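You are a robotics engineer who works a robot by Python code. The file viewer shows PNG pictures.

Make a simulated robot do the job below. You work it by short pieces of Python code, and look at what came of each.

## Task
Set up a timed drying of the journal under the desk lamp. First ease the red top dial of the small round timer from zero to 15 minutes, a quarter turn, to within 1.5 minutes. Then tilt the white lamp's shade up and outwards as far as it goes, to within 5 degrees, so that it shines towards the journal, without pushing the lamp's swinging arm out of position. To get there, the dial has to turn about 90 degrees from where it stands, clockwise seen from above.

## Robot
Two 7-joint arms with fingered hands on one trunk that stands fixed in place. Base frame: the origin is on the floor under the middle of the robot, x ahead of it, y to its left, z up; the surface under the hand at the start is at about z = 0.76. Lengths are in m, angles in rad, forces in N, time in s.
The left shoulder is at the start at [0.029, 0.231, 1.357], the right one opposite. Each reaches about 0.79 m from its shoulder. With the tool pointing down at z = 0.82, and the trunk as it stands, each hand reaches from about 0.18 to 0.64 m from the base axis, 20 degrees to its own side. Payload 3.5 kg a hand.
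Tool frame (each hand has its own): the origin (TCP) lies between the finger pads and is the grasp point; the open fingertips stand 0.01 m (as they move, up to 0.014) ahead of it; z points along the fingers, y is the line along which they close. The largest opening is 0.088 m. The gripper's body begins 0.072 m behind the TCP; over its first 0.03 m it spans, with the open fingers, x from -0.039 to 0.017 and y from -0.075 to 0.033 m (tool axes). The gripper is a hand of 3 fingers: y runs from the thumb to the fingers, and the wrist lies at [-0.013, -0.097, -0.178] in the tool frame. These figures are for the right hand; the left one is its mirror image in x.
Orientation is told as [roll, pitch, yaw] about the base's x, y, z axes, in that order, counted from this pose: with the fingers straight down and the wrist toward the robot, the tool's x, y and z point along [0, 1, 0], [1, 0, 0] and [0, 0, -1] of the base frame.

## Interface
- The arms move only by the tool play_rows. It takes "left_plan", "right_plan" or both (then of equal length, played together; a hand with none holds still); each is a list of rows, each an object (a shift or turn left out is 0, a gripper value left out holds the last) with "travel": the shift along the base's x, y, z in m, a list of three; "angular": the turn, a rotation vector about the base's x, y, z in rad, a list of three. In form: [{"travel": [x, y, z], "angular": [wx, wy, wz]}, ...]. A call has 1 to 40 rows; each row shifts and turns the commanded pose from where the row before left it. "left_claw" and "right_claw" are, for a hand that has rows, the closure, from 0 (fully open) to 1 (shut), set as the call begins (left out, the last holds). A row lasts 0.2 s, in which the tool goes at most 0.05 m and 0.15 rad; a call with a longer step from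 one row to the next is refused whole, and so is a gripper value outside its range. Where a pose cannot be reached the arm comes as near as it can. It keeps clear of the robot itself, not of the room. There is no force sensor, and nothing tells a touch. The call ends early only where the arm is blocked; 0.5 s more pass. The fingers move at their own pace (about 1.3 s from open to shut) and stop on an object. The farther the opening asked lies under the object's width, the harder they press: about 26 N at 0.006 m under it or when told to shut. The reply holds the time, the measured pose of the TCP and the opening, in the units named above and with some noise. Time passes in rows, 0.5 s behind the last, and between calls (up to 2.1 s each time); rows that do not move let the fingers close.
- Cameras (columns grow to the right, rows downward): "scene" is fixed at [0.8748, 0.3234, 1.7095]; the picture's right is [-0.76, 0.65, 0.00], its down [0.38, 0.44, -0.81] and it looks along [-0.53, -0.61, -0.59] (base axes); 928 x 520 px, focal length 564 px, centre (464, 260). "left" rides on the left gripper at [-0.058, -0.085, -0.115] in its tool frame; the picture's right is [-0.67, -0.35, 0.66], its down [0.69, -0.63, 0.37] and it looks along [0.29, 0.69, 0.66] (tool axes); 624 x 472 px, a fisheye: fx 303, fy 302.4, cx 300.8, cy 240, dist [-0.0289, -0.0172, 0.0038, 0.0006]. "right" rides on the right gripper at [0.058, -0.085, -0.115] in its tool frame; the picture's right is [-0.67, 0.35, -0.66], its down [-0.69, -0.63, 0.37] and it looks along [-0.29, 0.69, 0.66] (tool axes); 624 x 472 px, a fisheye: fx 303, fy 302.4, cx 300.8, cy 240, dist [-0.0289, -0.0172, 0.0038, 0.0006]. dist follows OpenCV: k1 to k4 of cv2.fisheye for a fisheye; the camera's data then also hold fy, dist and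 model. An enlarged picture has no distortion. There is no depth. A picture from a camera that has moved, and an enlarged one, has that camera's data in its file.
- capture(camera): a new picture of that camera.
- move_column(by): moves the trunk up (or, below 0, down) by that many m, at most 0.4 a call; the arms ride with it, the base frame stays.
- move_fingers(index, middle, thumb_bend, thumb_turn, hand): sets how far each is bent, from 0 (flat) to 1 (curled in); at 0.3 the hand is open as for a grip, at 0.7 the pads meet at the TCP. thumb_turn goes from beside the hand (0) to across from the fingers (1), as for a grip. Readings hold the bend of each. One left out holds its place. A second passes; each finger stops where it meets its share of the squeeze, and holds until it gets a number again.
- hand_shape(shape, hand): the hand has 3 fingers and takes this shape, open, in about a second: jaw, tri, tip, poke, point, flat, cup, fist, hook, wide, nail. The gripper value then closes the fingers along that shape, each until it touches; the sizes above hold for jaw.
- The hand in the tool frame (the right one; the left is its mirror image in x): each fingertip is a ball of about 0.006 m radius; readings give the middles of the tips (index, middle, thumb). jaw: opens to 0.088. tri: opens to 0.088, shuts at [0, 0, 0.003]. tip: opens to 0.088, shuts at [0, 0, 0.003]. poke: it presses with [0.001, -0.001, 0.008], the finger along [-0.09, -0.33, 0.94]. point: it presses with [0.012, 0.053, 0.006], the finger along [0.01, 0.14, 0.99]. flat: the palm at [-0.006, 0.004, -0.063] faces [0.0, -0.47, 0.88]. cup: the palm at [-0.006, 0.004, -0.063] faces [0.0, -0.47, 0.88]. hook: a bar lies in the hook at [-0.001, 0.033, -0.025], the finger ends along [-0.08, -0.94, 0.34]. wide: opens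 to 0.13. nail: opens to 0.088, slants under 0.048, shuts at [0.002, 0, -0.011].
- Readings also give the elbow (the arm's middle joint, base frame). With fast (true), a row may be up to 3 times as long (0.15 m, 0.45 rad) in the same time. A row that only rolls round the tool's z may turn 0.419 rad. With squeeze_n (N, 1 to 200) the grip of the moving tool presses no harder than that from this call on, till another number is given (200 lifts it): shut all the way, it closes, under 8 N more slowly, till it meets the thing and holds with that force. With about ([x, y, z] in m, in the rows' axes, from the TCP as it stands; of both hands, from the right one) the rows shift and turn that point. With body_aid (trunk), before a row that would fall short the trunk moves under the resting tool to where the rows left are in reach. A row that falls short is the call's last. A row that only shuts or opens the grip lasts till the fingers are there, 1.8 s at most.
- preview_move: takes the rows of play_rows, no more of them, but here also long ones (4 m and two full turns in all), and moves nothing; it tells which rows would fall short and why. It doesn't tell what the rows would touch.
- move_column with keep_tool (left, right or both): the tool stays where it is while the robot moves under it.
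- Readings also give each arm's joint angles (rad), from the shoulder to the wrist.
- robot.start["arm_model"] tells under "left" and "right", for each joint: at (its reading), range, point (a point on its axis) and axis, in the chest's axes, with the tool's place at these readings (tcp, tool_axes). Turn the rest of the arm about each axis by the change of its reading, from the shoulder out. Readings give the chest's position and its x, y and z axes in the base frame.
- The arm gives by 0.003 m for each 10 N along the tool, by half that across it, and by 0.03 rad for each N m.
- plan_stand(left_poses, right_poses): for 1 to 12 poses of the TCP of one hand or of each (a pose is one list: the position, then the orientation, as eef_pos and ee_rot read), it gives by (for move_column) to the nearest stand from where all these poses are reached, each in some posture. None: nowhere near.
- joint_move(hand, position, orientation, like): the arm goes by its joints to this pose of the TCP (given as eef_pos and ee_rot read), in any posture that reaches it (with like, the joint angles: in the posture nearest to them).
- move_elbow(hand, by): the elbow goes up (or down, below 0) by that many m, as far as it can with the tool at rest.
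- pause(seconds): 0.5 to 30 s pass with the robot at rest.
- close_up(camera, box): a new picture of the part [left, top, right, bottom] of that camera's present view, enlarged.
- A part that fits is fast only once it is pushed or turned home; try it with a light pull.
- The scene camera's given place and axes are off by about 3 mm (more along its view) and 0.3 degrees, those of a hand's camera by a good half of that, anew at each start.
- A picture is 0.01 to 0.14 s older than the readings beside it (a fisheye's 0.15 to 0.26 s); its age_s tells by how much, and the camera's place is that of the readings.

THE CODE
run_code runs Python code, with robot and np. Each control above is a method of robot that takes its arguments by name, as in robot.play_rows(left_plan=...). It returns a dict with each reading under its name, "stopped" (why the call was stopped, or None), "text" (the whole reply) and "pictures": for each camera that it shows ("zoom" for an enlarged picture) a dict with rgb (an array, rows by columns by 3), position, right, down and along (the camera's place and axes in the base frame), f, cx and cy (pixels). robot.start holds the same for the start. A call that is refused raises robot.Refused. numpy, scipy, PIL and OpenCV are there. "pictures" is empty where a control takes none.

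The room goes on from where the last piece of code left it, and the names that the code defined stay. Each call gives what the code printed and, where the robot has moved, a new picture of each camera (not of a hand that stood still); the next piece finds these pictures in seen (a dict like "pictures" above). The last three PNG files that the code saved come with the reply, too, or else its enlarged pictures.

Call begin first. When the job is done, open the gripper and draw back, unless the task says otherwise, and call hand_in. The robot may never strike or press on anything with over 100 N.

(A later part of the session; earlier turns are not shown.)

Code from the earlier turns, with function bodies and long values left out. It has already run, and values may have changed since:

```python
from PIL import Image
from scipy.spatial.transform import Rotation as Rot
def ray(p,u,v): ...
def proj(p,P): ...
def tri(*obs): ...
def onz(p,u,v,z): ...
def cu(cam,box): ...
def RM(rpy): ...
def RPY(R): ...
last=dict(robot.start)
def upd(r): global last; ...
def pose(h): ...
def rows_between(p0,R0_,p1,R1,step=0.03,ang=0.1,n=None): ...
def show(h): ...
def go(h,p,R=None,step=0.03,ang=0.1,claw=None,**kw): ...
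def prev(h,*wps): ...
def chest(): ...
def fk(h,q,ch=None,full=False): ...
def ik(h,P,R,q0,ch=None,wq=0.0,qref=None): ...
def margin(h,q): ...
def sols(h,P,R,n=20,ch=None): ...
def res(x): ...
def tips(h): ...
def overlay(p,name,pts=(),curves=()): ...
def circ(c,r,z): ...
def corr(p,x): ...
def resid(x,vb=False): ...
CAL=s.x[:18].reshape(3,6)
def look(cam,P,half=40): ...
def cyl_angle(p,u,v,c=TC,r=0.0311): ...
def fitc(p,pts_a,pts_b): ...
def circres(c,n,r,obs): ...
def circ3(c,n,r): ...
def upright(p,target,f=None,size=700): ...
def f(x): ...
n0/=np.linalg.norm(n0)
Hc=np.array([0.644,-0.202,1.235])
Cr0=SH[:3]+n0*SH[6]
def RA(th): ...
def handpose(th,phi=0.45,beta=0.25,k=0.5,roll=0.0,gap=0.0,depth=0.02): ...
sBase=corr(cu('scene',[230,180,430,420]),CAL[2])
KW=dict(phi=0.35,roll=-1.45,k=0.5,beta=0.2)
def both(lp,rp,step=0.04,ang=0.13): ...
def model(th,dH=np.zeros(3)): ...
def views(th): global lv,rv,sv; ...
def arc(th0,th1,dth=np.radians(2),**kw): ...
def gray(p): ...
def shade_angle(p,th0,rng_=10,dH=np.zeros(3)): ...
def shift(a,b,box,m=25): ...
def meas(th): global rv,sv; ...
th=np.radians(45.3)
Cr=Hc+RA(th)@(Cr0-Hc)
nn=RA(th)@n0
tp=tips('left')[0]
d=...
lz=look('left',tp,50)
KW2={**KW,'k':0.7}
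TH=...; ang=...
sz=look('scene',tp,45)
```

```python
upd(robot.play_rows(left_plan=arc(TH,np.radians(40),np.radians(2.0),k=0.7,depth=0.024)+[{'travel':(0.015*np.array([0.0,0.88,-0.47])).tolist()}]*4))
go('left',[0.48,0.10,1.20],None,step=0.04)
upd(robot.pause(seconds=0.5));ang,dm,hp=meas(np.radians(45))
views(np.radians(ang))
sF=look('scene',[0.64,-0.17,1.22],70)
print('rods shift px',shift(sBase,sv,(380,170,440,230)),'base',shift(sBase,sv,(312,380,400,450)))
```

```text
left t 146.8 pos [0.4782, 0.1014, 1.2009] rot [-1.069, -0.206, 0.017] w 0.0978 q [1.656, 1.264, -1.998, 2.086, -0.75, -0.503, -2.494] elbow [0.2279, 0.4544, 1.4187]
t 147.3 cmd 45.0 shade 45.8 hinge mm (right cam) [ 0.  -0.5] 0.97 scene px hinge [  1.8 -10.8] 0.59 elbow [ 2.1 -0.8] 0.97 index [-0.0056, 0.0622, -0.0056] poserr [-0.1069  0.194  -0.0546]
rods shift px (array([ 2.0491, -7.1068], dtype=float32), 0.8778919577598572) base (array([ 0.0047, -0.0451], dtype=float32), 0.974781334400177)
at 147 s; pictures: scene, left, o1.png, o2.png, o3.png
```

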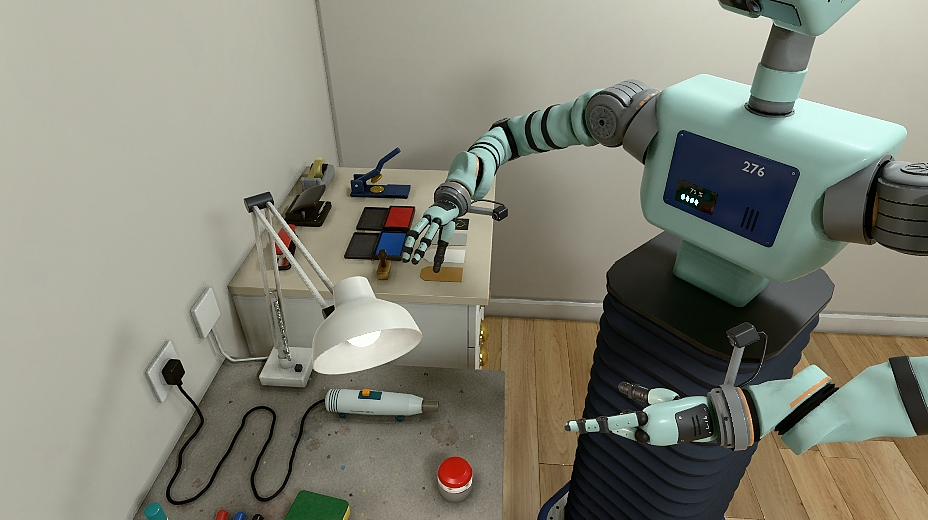

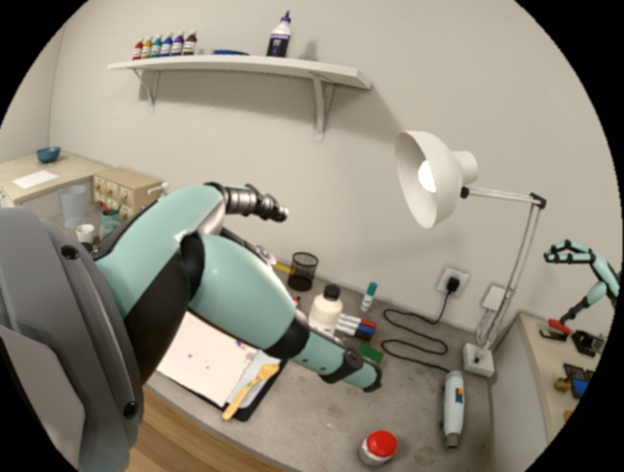

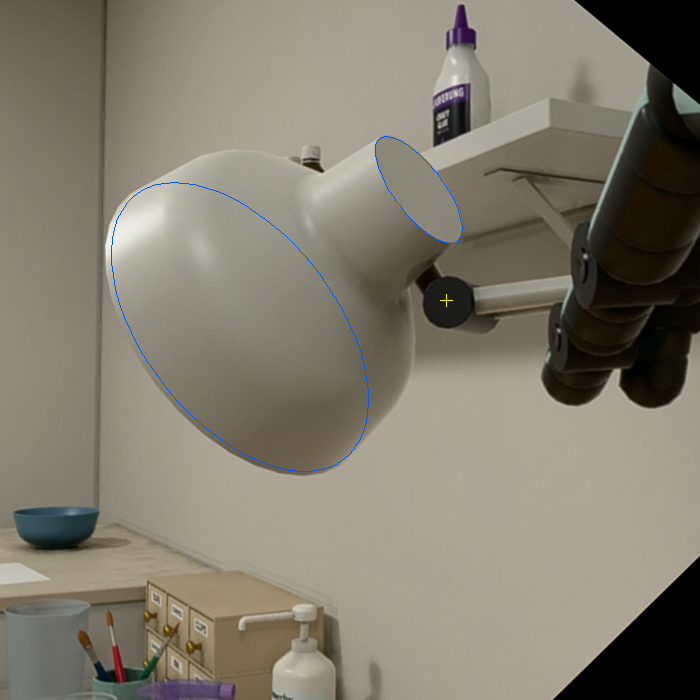

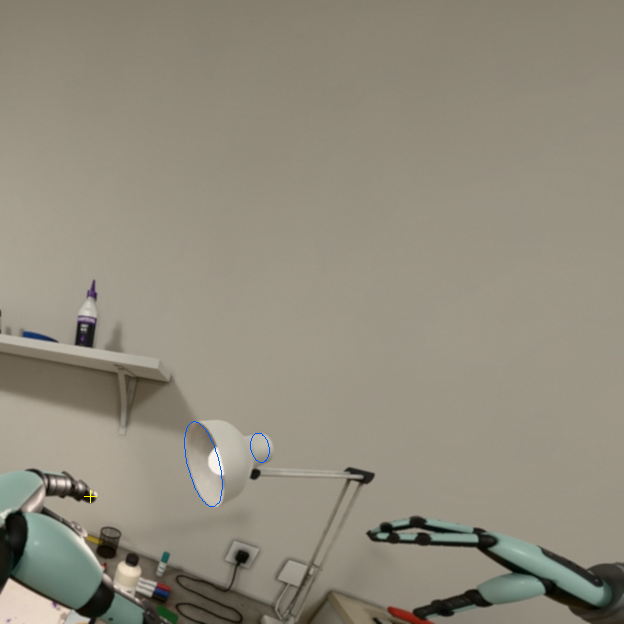

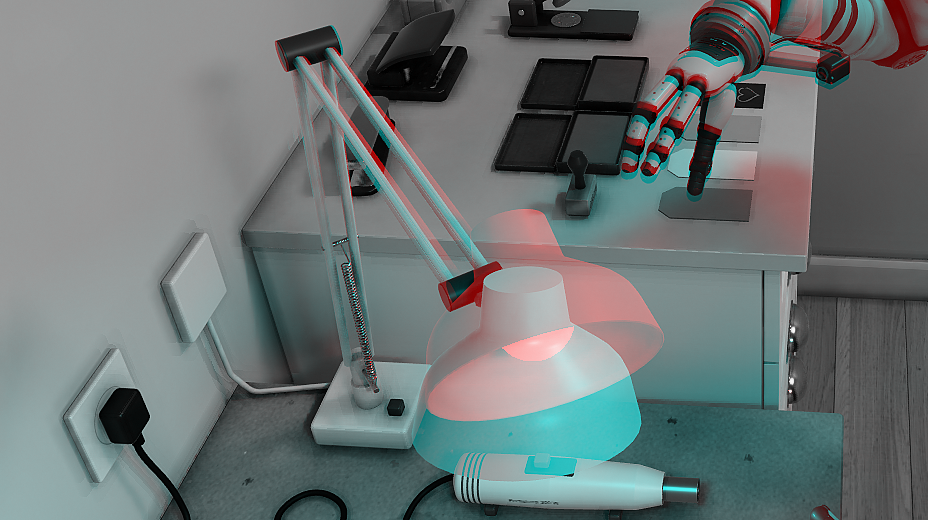

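```python
go('right',[0.39,-0.28,0.97],[0,0,0.6],step=0.045,ang=0.14)
go('right',[0.45,-0.24,0.89],[0,0,0.9],step=0.04)
upd(robot.pause(seconds=0.5))
z14=look('right',[0.499,-0.144,0.79],48);print('t',last['t'])
both((np.array([0.42,0.17,1.2]),pose('left')[1]),(np.array([0.34,-0.32,1.0]),RM([0,0,0.5])))
upd(robot.hand_shape(shape='jaw',hand='left'));show('left')
s_end=corr(cu('scene',[230,180,430,420]),CAL[2])
a=s_end['rgb'].astype(int);b=sv['rgb'].astype(int)
Image.fromarray(z14['rgb']).save('o1.png');Image.fromarray(np.stack([a.mean(2),b.mean(2),b.mean(2)],2).astype(np.uint8)).save('o2.png')
```

```text
right t 149.7 pos [0.3867, -0.2822, 0.9719] rot [-0.003, 0.004, 0.606] w 0.0878 q [0.295, 1.25, -0.707, 2.032, 1.183, -0.836, 0.443] elbow [0.0919, -0.5141, 1.2267]
right t 151.0 pos [0.4506, -0.2375, 0.8894] rot [0.002, -0.006, 0.899] w 0.0878 q [0.52, 0.932, -0.904, 1.527, 1.522, -0.752, -0.272] elbow [0.1625, -0.4556, 1.1691]
t 151.5
left t 153.8 pos [0.4188, 0.1691, 1.1994] rot [-1.069, -0.206, 0.017] w 0.0978 q [1.539, 1.58, -1.972, 2.262, -1.11, -0.414, -2.353] elbow [0.1462, 0.5067, 1.4123]
right t 153.8 pos [0.3425, -0.3215, 1.0019] rot [-0.003, 0.004, 0.505] w 0.0878 q [0.086, 1.487, -0.579, 2.199, 1.11, -0.709, 0.595] elbow [0.0499, -0.5365, 1.2887]
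left t 154.7 pos [0.4185, 0.1687, 1.1999] rot [-1.069, -0.206, 0.017] w 0.0845 q [1.541, 1.58, -1.972, 2.264, -1.107, -0.414, -2.356] elbow [0.1462, 0.5067, 1.4123]
at 155 s; pictures: scene, right, left, o1.png, o2.png
```

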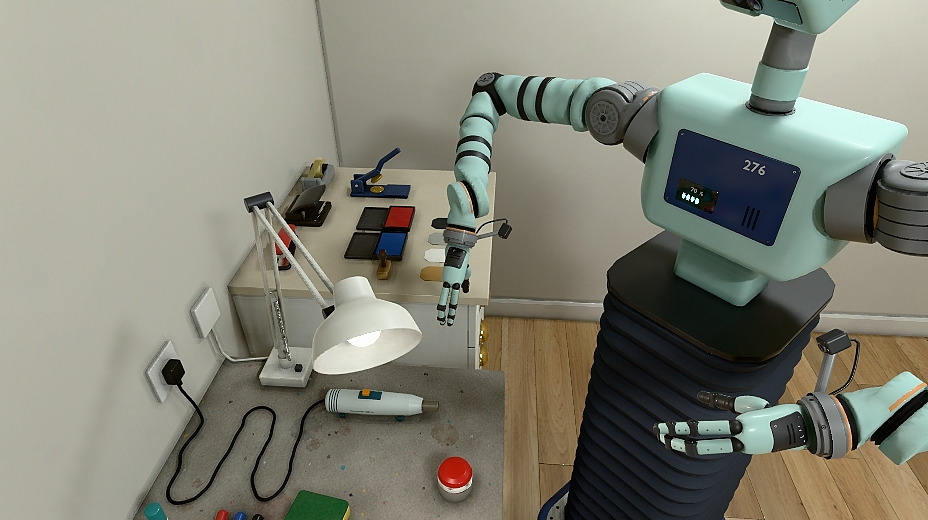

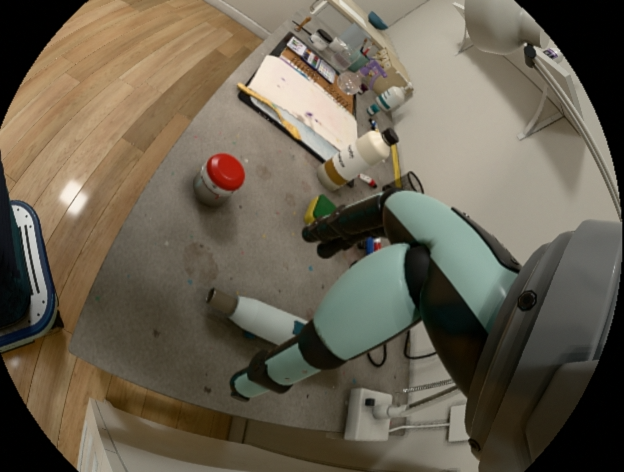

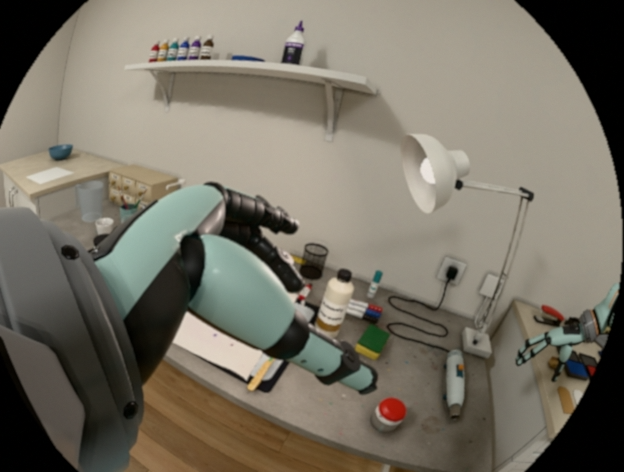

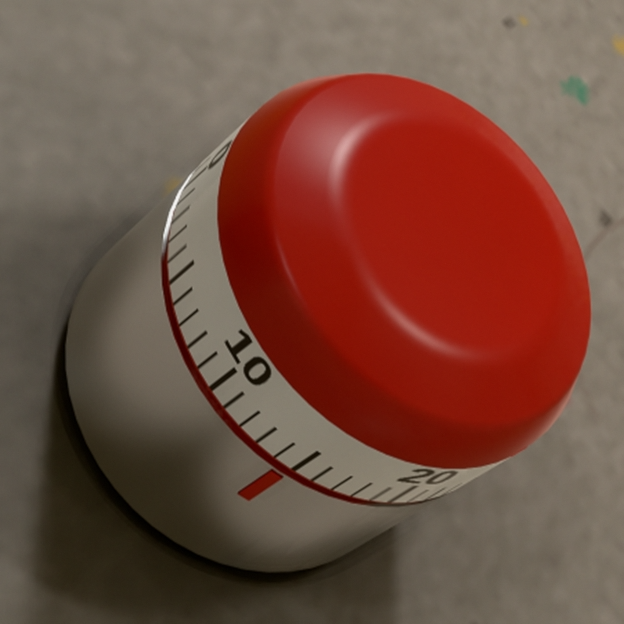

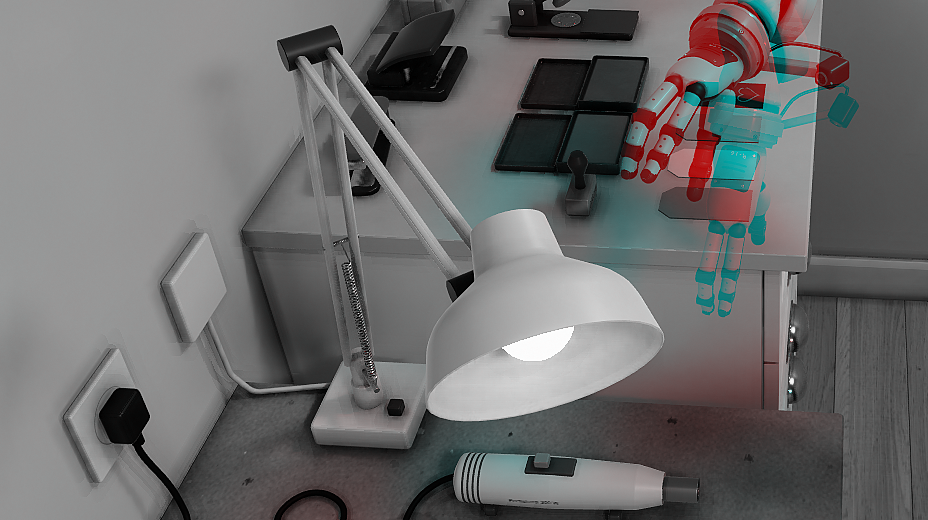

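Request:
hand_in()

```text
Handed in.
```

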